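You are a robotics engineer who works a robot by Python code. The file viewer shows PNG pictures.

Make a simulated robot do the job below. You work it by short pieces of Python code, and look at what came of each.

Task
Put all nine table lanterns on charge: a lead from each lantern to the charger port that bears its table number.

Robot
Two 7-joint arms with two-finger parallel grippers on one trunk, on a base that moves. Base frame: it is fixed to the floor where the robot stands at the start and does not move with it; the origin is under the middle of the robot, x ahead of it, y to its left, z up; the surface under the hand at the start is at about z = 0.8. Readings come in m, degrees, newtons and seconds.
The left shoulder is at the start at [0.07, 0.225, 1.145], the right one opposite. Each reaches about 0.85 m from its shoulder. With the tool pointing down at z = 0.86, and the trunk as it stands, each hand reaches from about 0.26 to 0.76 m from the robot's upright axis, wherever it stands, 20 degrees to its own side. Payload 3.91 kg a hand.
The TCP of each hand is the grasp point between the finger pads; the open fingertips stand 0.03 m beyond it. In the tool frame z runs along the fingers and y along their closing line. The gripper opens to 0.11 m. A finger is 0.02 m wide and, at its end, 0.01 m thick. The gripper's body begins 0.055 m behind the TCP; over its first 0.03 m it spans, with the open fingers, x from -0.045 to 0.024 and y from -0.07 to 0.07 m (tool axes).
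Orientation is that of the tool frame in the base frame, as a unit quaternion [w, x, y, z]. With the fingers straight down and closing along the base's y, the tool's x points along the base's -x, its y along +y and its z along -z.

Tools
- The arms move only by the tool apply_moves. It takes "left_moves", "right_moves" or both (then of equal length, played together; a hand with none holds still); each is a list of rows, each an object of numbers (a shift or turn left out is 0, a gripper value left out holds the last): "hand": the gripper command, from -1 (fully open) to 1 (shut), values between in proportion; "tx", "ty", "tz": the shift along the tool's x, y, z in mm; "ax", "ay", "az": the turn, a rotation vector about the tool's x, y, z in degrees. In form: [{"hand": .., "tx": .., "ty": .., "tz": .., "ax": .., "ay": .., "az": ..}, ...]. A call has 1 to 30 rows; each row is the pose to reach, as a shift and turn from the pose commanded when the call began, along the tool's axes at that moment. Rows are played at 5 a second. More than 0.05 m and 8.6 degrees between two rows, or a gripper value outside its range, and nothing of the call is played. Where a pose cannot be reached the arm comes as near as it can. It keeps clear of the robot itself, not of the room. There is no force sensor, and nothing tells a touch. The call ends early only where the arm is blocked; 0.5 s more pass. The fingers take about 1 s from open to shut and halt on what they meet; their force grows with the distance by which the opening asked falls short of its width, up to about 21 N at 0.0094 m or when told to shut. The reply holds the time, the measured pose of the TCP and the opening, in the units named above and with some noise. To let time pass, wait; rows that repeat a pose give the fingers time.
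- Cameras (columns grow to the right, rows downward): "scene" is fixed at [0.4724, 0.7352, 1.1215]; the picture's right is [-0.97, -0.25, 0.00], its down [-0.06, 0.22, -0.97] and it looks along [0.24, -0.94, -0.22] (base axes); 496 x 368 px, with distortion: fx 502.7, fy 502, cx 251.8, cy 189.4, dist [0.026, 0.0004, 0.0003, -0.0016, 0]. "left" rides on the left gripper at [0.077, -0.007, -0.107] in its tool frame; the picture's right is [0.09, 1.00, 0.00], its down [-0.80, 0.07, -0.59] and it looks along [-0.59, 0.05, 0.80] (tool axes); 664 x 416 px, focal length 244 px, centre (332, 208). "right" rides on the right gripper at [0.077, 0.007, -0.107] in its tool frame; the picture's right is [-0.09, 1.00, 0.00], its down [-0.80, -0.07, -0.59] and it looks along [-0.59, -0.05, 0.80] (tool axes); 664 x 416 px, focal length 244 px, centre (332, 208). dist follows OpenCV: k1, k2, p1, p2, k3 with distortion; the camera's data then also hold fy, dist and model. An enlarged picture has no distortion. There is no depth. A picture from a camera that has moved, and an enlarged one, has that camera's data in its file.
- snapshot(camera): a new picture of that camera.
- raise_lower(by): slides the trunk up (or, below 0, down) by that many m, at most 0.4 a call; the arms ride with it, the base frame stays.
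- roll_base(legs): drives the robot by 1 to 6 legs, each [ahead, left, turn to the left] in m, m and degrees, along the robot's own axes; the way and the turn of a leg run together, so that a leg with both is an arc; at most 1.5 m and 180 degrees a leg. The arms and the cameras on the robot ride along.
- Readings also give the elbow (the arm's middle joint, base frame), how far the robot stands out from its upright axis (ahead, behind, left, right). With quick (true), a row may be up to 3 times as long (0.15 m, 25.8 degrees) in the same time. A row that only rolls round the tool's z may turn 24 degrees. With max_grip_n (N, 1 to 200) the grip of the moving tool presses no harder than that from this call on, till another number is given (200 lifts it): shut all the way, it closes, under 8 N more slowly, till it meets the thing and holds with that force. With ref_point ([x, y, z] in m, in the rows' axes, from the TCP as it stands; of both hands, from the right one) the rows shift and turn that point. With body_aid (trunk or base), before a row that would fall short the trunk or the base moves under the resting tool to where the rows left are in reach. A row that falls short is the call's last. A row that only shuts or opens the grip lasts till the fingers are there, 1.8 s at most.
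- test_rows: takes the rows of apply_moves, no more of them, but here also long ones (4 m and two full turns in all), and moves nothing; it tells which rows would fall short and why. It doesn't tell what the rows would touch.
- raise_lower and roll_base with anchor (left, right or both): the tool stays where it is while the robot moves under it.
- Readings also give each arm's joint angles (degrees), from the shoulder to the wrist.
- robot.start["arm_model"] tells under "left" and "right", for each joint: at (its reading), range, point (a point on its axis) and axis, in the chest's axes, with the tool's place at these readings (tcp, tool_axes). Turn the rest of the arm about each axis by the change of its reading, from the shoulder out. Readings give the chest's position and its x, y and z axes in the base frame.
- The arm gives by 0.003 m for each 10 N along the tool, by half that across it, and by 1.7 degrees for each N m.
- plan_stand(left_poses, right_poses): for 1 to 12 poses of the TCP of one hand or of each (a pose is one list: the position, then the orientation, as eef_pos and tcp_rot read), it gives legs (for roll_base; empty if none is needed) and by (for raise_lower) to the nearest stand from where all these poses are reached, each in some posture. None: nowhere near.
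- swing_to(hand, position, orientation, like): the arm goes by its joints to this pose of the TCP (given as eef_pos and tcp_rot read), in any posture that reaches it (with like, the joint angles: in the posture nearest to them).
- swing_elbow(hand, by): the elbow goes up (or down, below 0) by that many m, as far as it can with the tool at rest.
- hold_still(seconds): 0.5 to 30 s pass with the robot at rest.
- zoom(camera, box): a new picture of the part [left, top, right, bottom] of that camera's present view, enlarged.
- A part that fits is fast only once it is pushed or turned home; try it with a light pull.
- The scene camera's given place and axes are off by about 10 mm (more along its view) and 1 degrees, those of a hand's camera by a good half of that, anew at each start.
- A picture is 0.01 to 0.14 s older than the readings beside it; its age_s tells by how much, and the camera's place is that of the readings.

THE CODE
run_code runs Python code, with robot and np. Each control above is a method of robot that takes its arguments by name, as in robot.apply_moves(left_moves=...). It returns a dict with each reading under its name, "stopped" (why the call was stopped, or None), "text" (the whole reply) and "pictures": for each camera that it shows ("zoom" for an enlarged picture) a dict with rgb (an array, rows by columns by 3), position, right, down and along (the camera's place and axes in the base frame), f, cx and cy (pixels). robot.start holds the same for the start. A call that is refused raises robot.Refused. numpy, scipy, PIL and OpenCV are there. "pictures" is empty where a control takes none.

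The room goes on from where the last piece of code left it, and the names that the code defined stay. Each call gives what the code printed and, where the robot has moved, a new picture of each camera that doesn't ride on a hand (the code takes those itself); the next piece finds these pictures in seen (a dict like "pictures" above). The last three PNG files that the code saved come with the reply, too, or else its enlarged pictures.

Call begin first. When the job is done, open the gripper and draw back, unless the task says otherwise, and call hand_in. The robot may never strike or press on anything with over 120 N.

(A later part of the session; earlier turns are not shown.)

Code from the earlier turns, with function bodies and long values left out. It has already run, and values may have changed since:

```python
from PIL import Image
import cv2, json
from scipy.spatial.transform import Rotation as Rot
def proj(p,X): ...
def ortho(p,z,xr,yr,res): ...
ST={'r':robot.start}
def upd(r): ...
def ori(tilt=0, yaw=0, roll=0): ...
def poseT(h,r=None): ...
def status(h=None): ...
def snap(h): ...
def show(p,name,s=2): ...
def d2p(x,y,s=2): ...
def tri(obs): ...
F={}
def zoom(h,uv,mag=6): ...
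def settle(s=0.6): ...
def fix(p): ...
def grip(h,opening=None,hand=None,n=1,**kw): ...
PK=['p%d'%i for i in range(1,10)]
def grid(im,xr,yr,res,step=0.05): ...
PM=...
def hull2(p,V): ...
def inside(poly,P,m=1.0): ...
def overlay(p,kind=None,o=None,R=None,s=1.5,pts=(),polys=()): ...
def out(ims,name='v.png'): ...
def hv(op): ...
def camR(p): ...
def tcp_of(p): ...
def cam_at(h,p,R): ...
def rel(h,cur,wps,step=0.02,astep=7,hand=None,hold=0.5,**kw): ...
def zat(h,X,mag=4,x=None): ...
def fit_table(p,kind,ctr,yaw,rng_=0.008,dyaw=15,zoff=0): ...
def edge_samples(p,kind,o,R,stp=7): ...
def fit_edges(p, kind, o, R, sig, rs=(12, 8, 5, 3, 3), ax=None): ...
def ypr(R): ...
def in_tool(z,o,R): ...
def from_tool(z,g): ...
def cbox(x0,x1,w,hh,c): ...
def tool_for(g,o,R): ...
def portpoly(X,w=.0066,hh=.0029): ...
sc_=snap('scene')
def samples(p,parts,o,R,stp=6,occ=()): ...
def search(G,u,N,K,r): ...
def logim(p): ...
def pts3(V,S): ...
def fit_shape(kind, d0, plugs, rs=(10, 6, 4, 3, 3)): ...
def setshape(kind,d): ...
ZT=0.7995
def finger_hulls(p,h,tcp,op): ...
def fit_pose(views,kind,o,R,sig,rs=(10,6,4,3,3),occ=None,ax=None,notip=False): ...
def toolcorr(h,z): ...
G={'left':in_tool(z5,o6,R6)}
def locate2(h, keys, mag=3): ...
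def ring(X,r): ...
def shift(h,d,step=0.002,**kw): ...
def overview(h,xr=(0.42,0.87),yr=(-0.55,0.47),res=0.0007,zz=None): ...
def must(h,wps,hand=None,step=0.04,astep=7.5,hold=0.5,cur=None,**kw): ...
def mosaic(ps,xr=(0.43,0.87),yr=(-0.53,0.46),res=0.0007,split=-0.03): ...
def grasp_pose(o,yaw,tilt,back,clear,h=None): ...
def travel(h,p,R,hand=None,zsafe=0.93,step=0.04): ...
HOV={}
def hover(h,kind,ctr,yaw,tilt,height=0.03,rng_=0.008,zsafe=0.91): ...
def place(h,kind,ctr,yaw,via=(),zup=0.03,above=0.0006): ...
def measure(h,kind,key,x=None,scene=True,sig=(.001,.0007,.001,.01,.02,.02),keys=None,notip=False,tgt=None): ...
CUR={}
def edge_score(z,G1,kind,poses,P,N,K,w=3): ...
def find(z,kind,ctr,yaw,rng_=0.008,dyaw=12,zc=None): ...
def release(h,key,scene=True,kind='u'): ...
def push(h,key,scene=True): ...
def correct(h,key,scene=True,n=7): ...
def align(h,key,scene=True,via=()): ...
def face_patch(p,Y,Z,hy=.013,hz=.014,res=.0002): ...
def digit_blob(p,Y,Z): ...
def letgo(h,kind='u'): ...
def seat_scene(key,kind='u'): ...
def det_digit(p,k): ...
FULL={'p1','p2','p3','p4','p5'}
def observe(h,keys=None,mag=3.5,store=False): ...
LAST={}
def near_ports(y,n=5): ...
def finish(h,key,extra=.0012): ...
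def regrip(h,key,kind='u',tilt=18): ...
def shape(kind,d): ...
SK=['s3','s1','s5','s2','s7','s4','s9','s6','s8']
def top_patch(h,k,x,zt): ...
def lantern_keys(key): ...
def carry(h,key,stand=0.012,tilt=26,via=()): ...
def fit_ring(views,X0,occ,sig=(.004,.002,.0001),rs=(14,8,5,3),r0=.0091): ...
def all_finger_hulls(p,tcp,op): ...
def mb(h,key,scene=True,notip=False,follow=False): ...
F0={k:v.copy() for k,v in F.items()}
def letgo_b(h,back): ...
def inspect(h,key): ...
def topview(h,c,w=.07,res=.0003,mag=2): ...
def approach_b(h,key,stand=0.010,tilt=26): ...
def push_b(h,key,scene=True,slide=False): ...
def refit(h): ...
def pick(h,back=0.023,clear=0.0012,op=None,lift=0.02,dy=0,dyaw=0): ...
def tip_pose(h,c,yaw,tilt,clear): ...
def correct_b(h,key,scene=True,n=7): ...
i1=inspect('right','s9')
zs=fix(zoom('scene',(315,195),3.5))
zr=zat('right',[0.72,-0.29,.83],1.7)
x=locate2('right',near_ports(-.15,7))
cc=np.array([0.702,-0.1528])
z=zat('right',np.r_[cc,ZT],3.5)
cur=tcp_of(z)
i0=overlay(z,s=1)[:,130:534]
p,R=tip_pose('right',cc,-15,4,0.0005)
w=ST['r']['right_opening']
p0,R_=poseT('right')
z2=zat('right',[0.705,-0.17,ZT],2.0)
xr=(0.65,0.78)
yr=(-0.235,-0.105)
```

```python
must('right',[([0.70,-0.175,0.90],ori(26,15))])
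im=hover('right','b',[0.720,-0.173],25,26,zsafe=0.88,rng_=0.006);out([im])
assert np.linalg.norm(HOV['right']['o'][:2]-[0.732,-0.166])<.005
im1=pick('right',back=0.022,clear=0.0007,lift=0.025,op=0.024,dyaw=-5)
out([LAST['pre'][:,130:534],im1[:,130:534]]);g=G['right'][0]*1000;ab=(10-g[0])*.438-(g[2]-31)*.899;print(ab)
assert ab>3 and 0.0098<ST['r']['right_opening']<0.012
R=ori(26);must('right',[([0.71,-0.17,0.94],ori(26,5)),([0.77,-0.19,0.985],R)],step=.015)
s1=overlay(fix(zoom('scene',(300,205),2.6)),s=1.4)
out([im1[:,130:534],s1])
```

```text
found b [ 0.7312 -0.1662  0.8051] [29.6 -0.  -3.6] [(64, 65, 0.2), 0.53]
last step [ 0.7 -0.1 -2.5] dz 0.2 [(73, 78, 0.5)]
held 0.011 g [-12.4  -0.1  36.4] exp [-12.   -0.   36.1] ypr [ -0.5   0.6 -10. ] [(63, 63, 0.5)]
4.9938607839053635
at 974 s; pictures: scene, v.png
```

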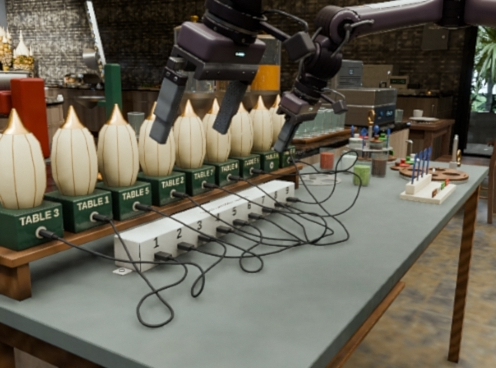

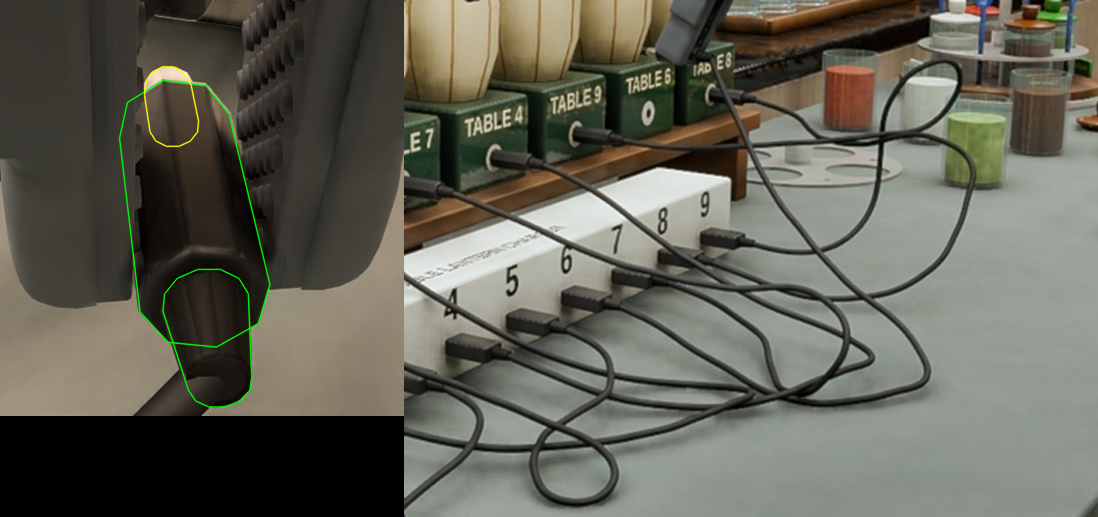

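```python
R=ori(26);must('right',[([0.80,-0.26,0.975],R),([0.81,-0.325,0.955],R)],step=.012)
s1=overlay(fix(zoom('scene',(300,205),2.6)),s=1.3)
p=F['s6']-[PM['b']['Lt']+.010,0,0]-R.apply(G['right'][0])
must('right',[(p+[-.022,0,.004],R)],step=.008);must('right',[(p+[-.012,0,0],R),(p,R)],step=.005)
i0=correct_b('right','s6');out(i0+[overlay(fix(zoom('scene',(300,205),2.6)),s=1.5)])
```

```text
plug-s6 [-20.5  -0.2  -2.9] ypr [-0.5 -0.8 -9.9] slip [ 0.5  0.2 -0.9] [(52, 58, 0.9), (27, 27, 0.5)] ring moved [-0.5  0.4 -0. ] [(34, 0.4), (120, 0.0)] 2
  plug-s6 [-14.1  -0.7   0.9] ypr [-0.2 -0.4 -8.7] slip [-0.3  0.   0.3] [(57, 59, 0.4), (22, 28, 0.5)] ring moved [-0.9  0.7 -0.1] [(21, 1.1), (105, 0.5)] 0
  plug-s6 [-13.2   0.7   0.1] ypr [-0.2  0.2 -8.1] slip [-0.4 -0.1  0.8] [(56, 59, 0.5), (20, 28, 0.4)] ring moved [ 0.1 -0.7 -0.1] [(15, 0.5), (101, 0.0)] 0
  plug-s6 [-12.3   0.2  -0.1] ypr [-0.1 -0.1 -8. ] slip [ 0.5  0.1 -0.8] [(57, 58, 0.5), (22, 28, 0.5)] ring moved [-0.4  0.3  0. ] [(16, 0.5), (101, 0.0)] 0
right [ 0.8457 -0.3286  0.9165] [25.91 -0.23  0.21] open 0.0109 j [97.0, 43.1, -116.6, 69.2, -48.1, 0.1, 119.7] elb [ 0.468 -0.419  1.242]
at 990 s; pictures: scene, v.png
```

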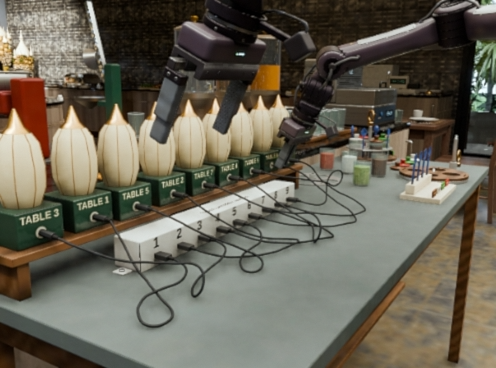

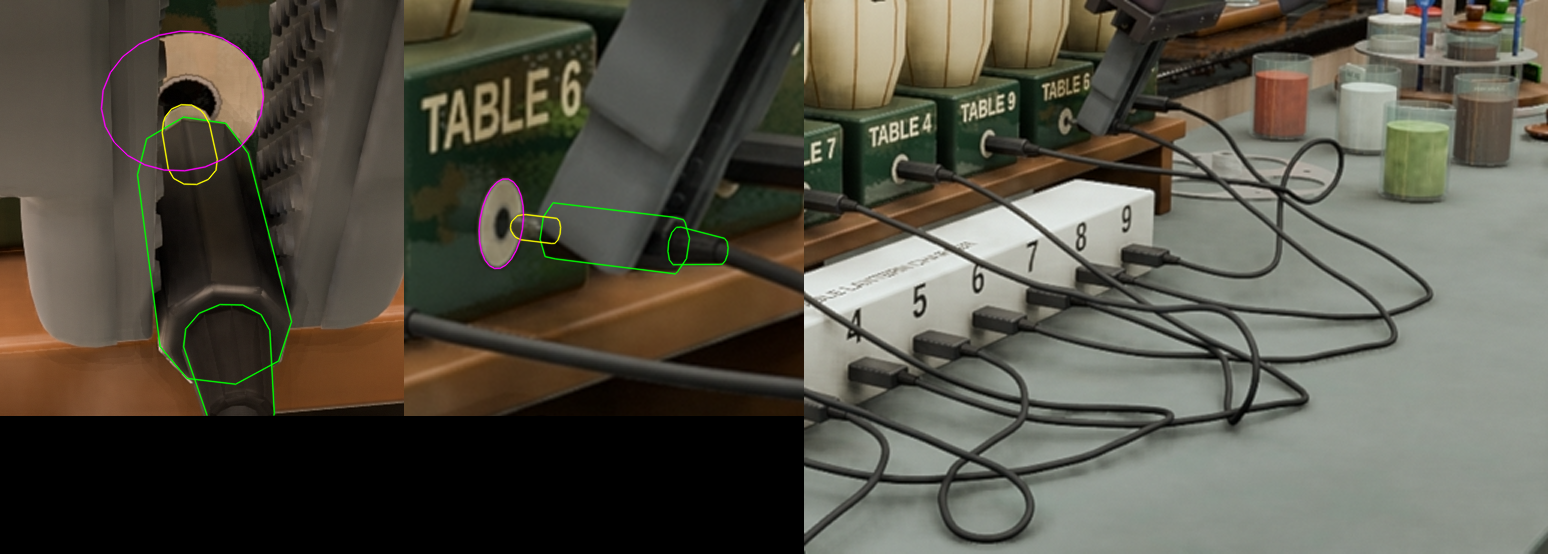

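```python
ims=push_b('right','s6');letgo_b('right',CUR['right'][0]-.001);FULL.add('s6');i1=inspect('right','s6')
must('right',[([0.77,-0.33,1.03],ori(24)),([0.66,-0.33,1.06],ori(24))],hand=-1)
out(ims+i1)
```

```text
read [11.  -0.7  0.5]
  plug-s6 [-0.9  0.3  0.1] ypr [ 0.1 -0.7 -7.8] slip [-0.1 -0.   0.7] [(54, 55, 0.5), (16, 22, 0.8)] ring moved [ 0.6 -0.3  0.2] [(13, 0.6), (41, 0.5)] 0
   abs [-0.3  0.   0.2] over 2.9
  plug-s6 [ 0.2  0.1 -0.1] ypr [ 0.1 -1.1 -8. ] slip [ 0.2  0.  -0.4] [(53, 54, 0.5), (17, 22, 0.5)] ring moved [ 0.4 -0.2  0.1] [(13, 0.1), (33, 0.5)] 0
   abs [ 0.5 -0.1 -0. ] over 3.5
  plug-s6 [ 1.8 -0.2 -1. ] ypr [  0.2   0.1 -10.4] slip [-0.2  0.   0. ] [(53, 57, 0.6), (18, 22, 1.5)] ring moved [-0.9  0.2  0.1] [(13, 0.0), (17, 0.5)] 0
   abs [ 0.9 -0.1 -1. ] over 4.5
  plug-s6 [ 1.7 -0.2 -0.9] ypr [ 0.3  0.5 -7.4] slip [-0.3 -0.1  0.3] [(53, 56, 0.7), (17, 21, 1.1)] ring moved [-1.6  0.7  0.1] [(13, 0.0), (18, 0.7)] 0
   abs [ 0.   0.5 -0.8] over 6.8
s6 gap [ 0.5 -0.   0.1] [ 0.3  5.1 -0.8] [(28, 46, 1.9), (41, 54, 0.6)] ring moved [ 0.4 -0.2 -0. ] [(87, 0.5), (58, 0.0)]
at 1006 s; pictures: scene, v.png
```

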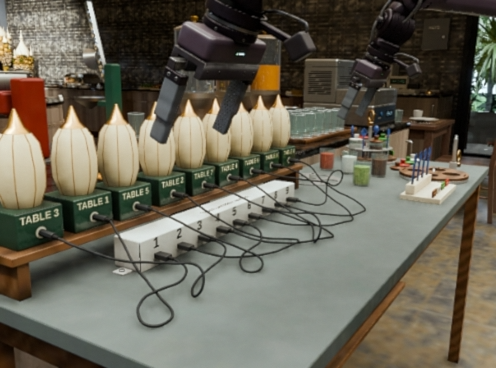

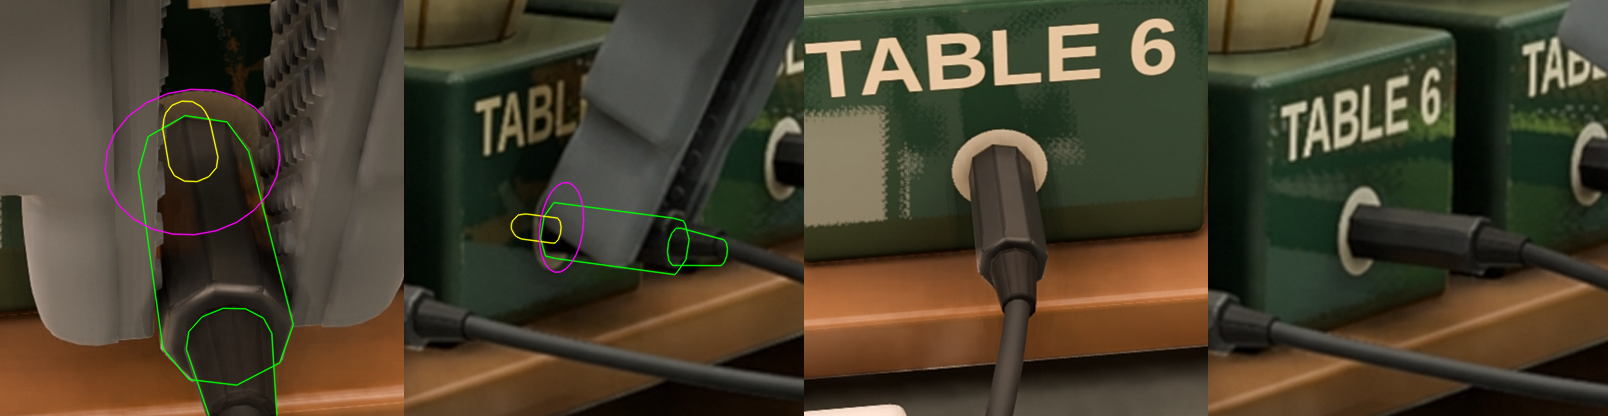

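```python
upd(robot.hold_still(seconds=8))
rows=[[],[]]
for k in PK:
    zz,o,R=seat_scene(k);im=overlay(zz,s=1.5);u=(proj(zz,F[k]-[.012,0,0])*1.5).astype(int);rows[0].append(np.ascontiguousarray(im[u[1]-130:u[1]+60,u[0]-100:u[0]+85]))
for k in SK:
    zz=fix(zoom('scene',proj(fix(sc_),F[k]-[.012,0,0]),6))
    o,R,q=fit_pose([zz],'b',F[k],Rot.identity(),[.003,.0001,.0002,.2,.005,.005],rs=(6,4,3),notip=True)
    S,qr=fit_ring([zz],F[k],[[hull2(zz,R.apply(V)+o) for V in PM['b']['dark']]],sig=(.003,.0001,.0001),rs=(6,4,3))
    print(k,'plug-ring',((o-S)*1000).round(1),'lantern moved',((S-F0[k])*1000).round(1),q,qr)
    im=overlay(zz,s=1.0);u=(proj(zz,F[k]-[.008,0,0])).astype(int);rows[1].append(np.ascontiguousarray(im[u[1]-130:u[1]+60,max(0,u[0]-100):max(0,u[0]-100)+185]))
Image.fromarray(np.vstack([np.hstack(r) for r in rows])).save('v.png')
s0=robot.start['pictures']['scene']['rgb'];s1=snap('scene')['rgb']
c=lambda a:cv2.resize(a[90:300,0:496],None,fx=2.4,fy=2.4,interpolation=cv2.INTER_CUBIC)
Image.fromarray(np.vstack([c(s0),c(s1)])).save('w.png')
```

```text
p1 [ 0.2 -0.  -0.1] [-0.1 -0.3  1. ] [(88, 88, 0.1)]
p2 [-0.3 -0.  -0. ] [-0.   0.8  0.8] [(87, 87, 0.1)]
p3 [-0.3 -0.  -0. ] [-0.   2.   0.1] [(79, 82, 0.5)]
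p4 [-0.2 -0.   0.1] [-0.1  0.4  0.3] [(77, 77, 0.1)]
p5 [-0.3 -0.  -0.1] [-0.1  0.6  0.3] [(75, 75, 0.1)]
p6 [-0.2  0.  -0.2] [-0.   0.9  0.2] [(72, 72, 0.1)]
p7 [-0.1  0.  -0. ] [-0.   0.   0.1] [(63, 66, 0.1)]
p8 [-0.2 -0.  -0. ] [-0.   0.1  0.2] [(60, 66, 0.5)]
p9 [-0.3 -0.  -0. ] [-0.   0.2  0.2] [(62, 62, 0.1)]
s3 plug-ring [-0.5  0.  -0.3] lantern moved [ 0.5 -0.   0. ] [(60, 87, 0.3)] [(87, 0.0)]
s1 plug-ring [-0.2  0.   0.1] lantern moved [-0.  -0.   0.1] [(59, 80, 0.1)] [(88, 0.1)]
s5 plug-ring [-0.1  0.  -0.1] lantern moved [ 4.  -0.7 -0. ] [(62, 79, 0.1)] [(87, 0.0)]
s2 plug-ring [-0.1  0.  -0.1] lantern moved [ 0.5 -0.   0.1] [(44, 69, 0.5)] [(87, 0.0)]
s7 plug-ring [-0.3  0.  -0. ] lantern moved [12.4 -0.3  0. ] [(42, 65, 0.5)] [(85, 0.0)]
s4 plug-ring [-0.3  0.  -0. ] lantern moved [ 0.3 -0.   0. ] [(38, 61, 0.4)] [(85, 0.1)]
s9 plug-ring [-0.1  0.  -0. ] lantern moved [ 0.5 -0.   0. ] [(35, 58, 0.7)] [(84, 0.0)]
s6 plug-ring [-0.3  0.  -0. ] lantern moved [ 0.4 -0.   0. ] [(39, 56, 0.7)] [(84, 0.0)]
s8 plug-ring [ 0.   0.  -0.8] lantern moved [ 0.3 -0.   0. ] [(51, 52, 0.3)] [(61, 0.0)]
at 1014 s; pictures: scene, v.png, w.png
```

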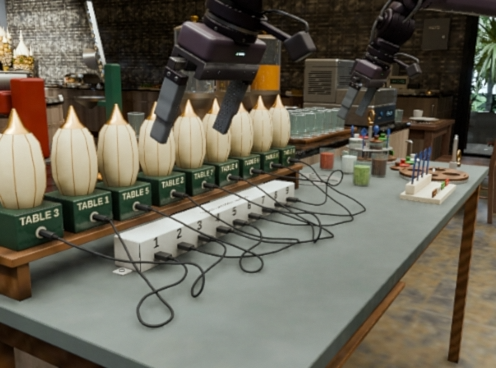

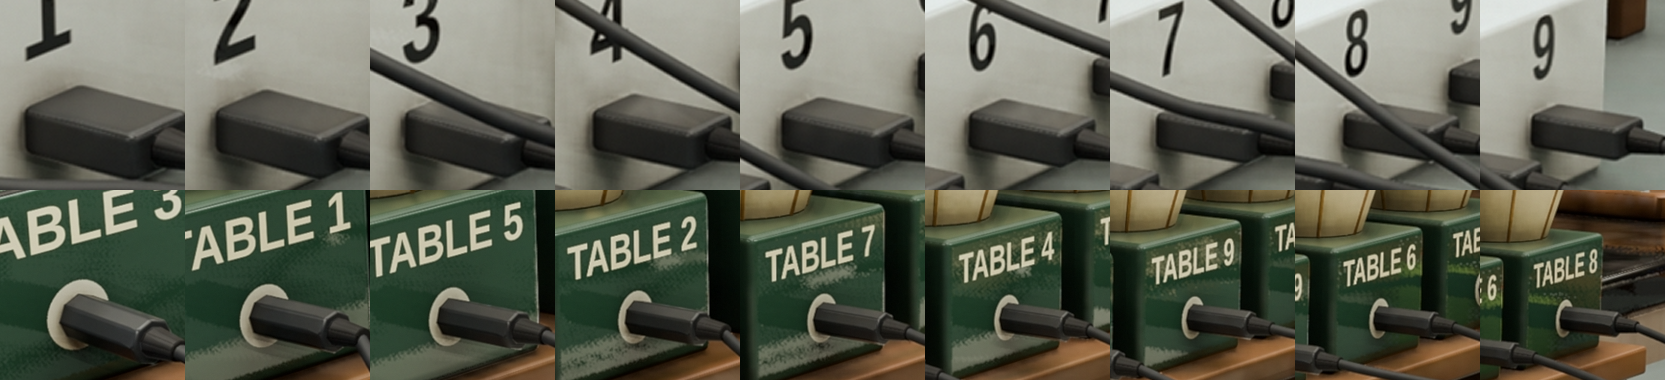

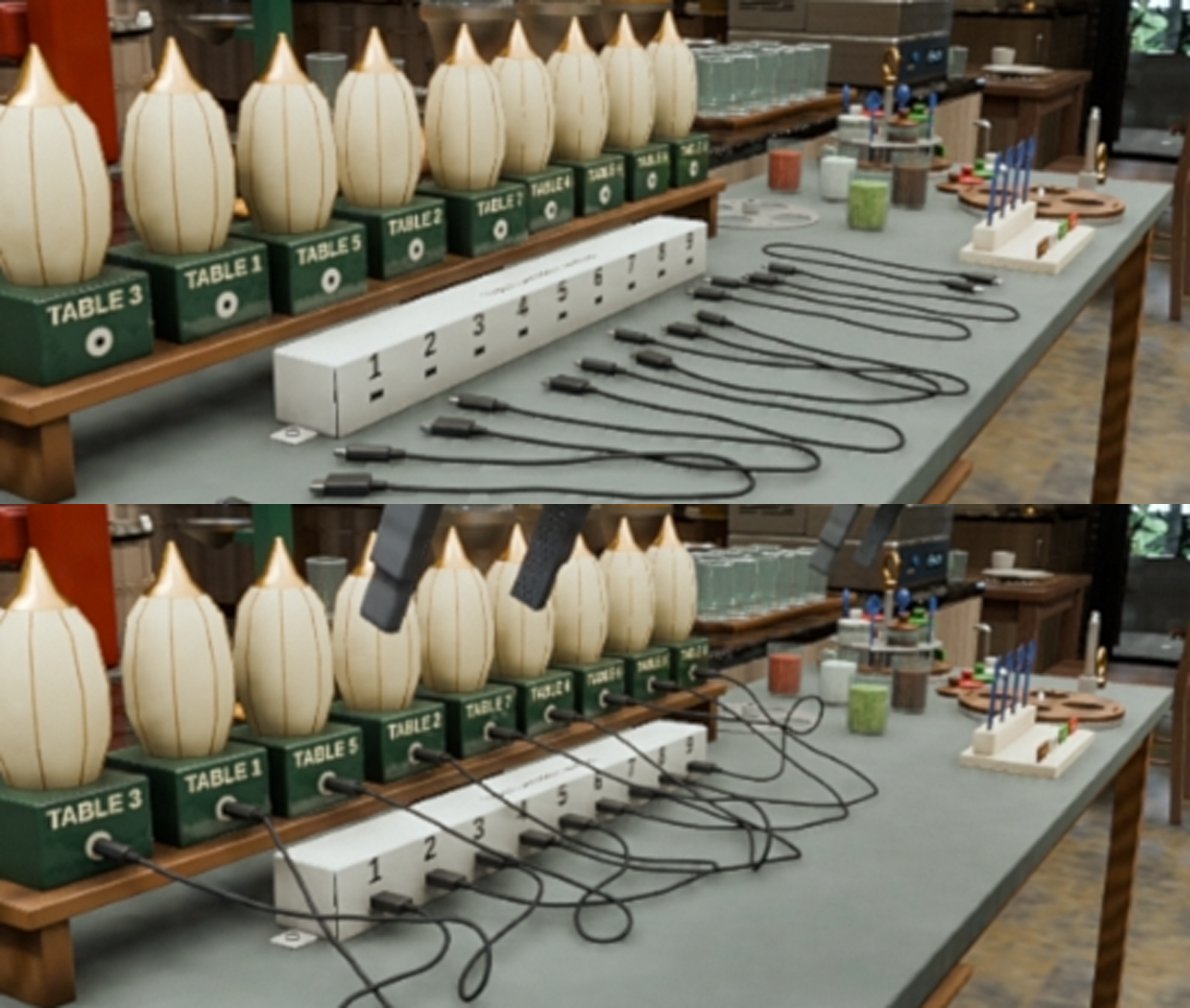

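```python
must('left',[([0.64,0.13,1.06],ori(18))]);must('right',[([0.64,-0.2,1.06],ori(18))])
zl=zat('left',[0.74,0.14,.82],1.45);zr=zat('right',[0.74,-0.2,.82],1.45);show(zl,'l.png',2);show(zr,'r.png',2)
must('left',[([0.60,0.30,1.08],ori(25))],hand=-1);must('right',[([0.60,-0.30,1.08],ori(25))],hand=-1)
upd(robot.raise_lower(by=0.08));upd(robot.roll_base(legs=[[-0.12,0,0]]));upd(robot.hold_still(seconds=3));status()
for k in PK: seat_scene(k)
```

```text
left [0.4769 0.2969 1.1575] [24.87  0.32 -0.18] open 0.11 j [142.7, 76.3, -123.2, 131.8, -81.1, 0.5, 144.1] elb [0.174 0.513 1.363]
right [ 0.4791 -0.3013  1.1594] [24.74  0.12 -0.03] open 0.1097 j [139.0, 76.7, -118.9, 130.7, -82.5, 0.6, 142.6] elb [ 0.177 -0.514  1.355]
p1 [ 0.2  0.  -0.2] [-0.  -0.3  0.9] [(88, 88, 0.1)]
p2 [-0.3 -0.  -0.1] [-0.   0.8  0.6] [(85, 87, 0.1)]
p3 [-0.3  0.  -0.1] [-0.   1.8  0.1] [(78, 81, 0.5)]
p4 [-0.2 -0.   0. ] [-0.1  0.3  0.4] [(77, 77, 0.1)]
p5 [-0.2 -0.  -0.1] [-0.1  0.5  0.3] [(73, 75, 0.1)]
p6 [-0.2  0.  -0.2] [-0.   1.   0.2] [(71, 72, 0.1)]
p7 [-0.1  0.  -0.1] [-0.  -0.1  0.1] [(63, 66, 0.1)]
p8 [-0.2 -0.  -0. ] [-0.   0.2  0.2] [(60, 66, 0.5)]
p9 [-0.3 -0.  -0. ] [-0.   0.2  0.3] [(62, 62, 0.3)]
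at 1030 s; pictures: scene, l.png, r.png
```

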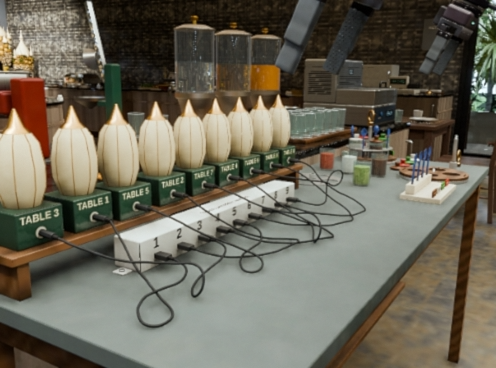

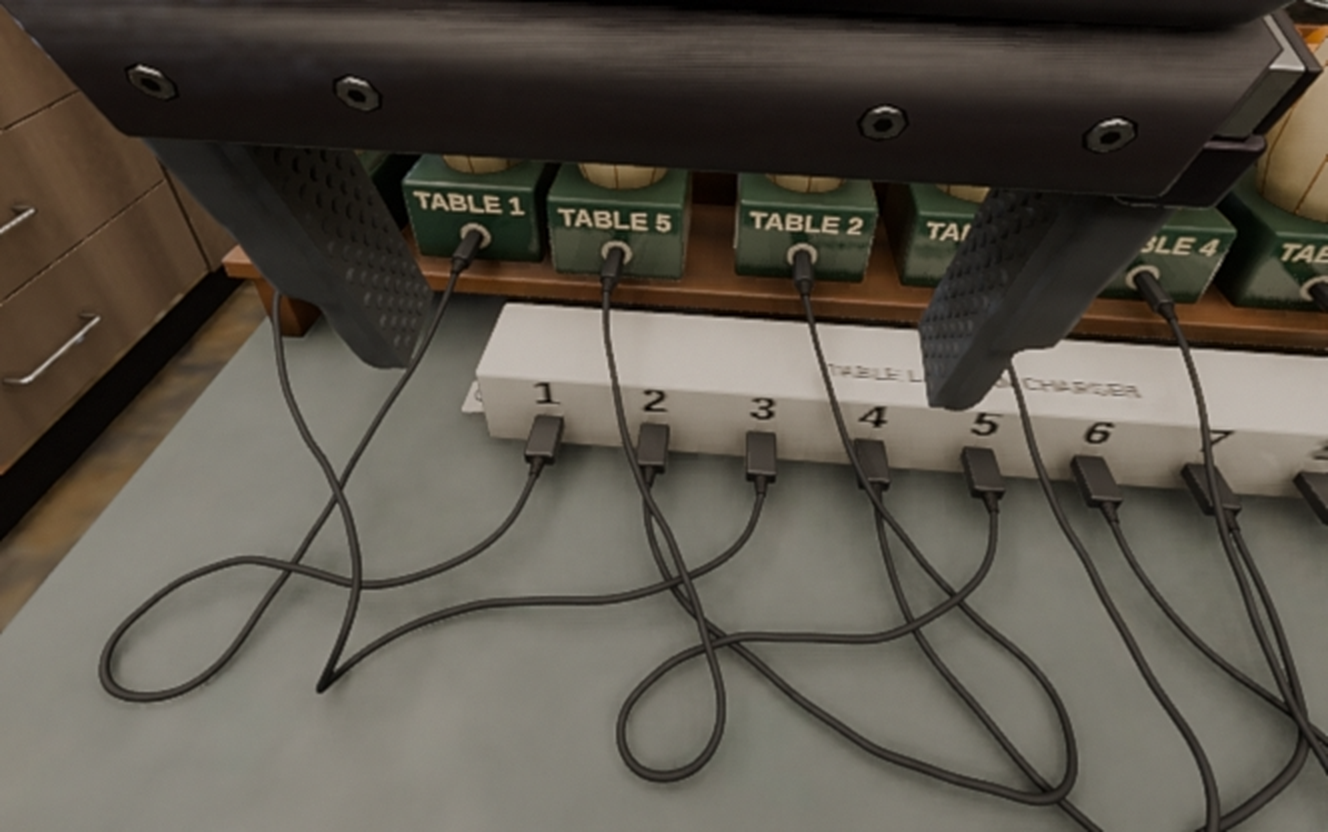

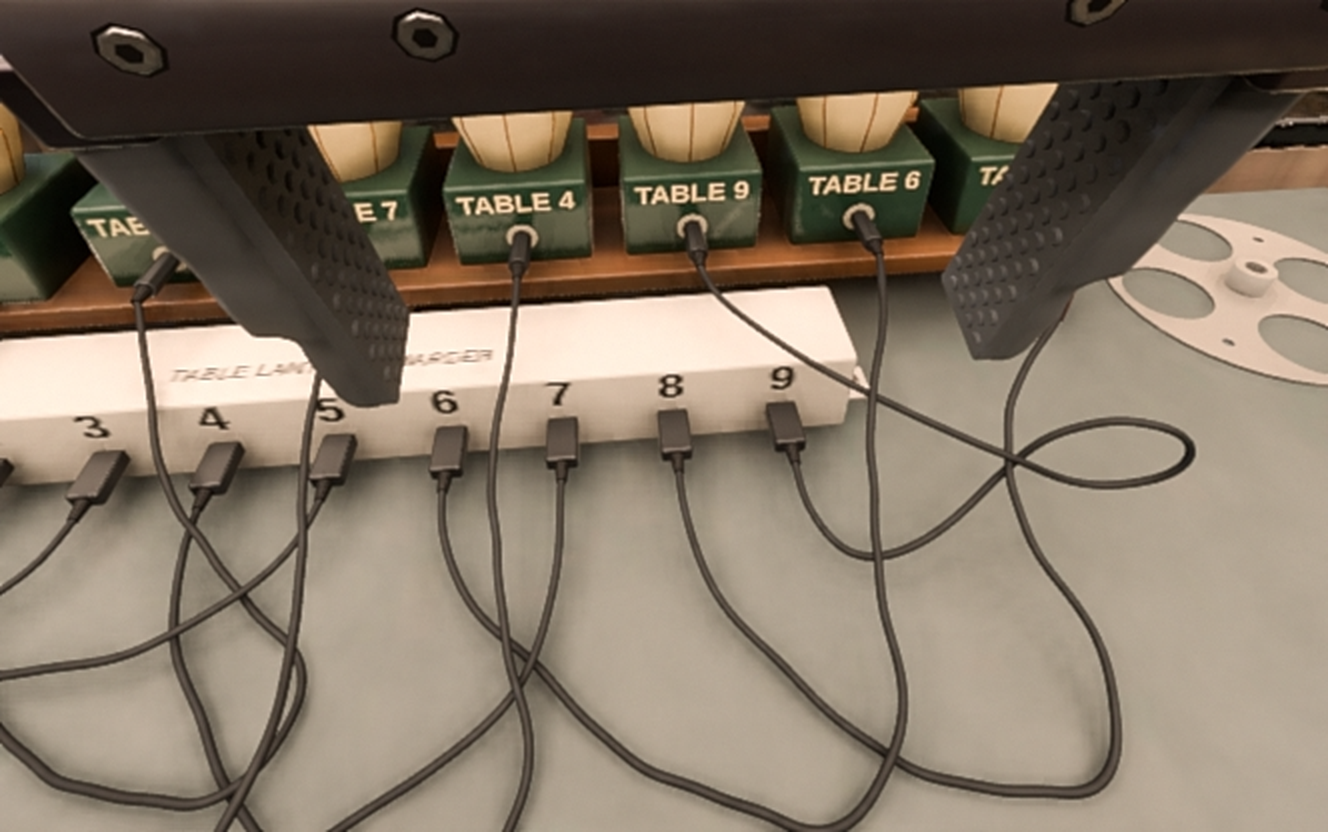

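Request:
hand_in()

```text
Handed in.
```

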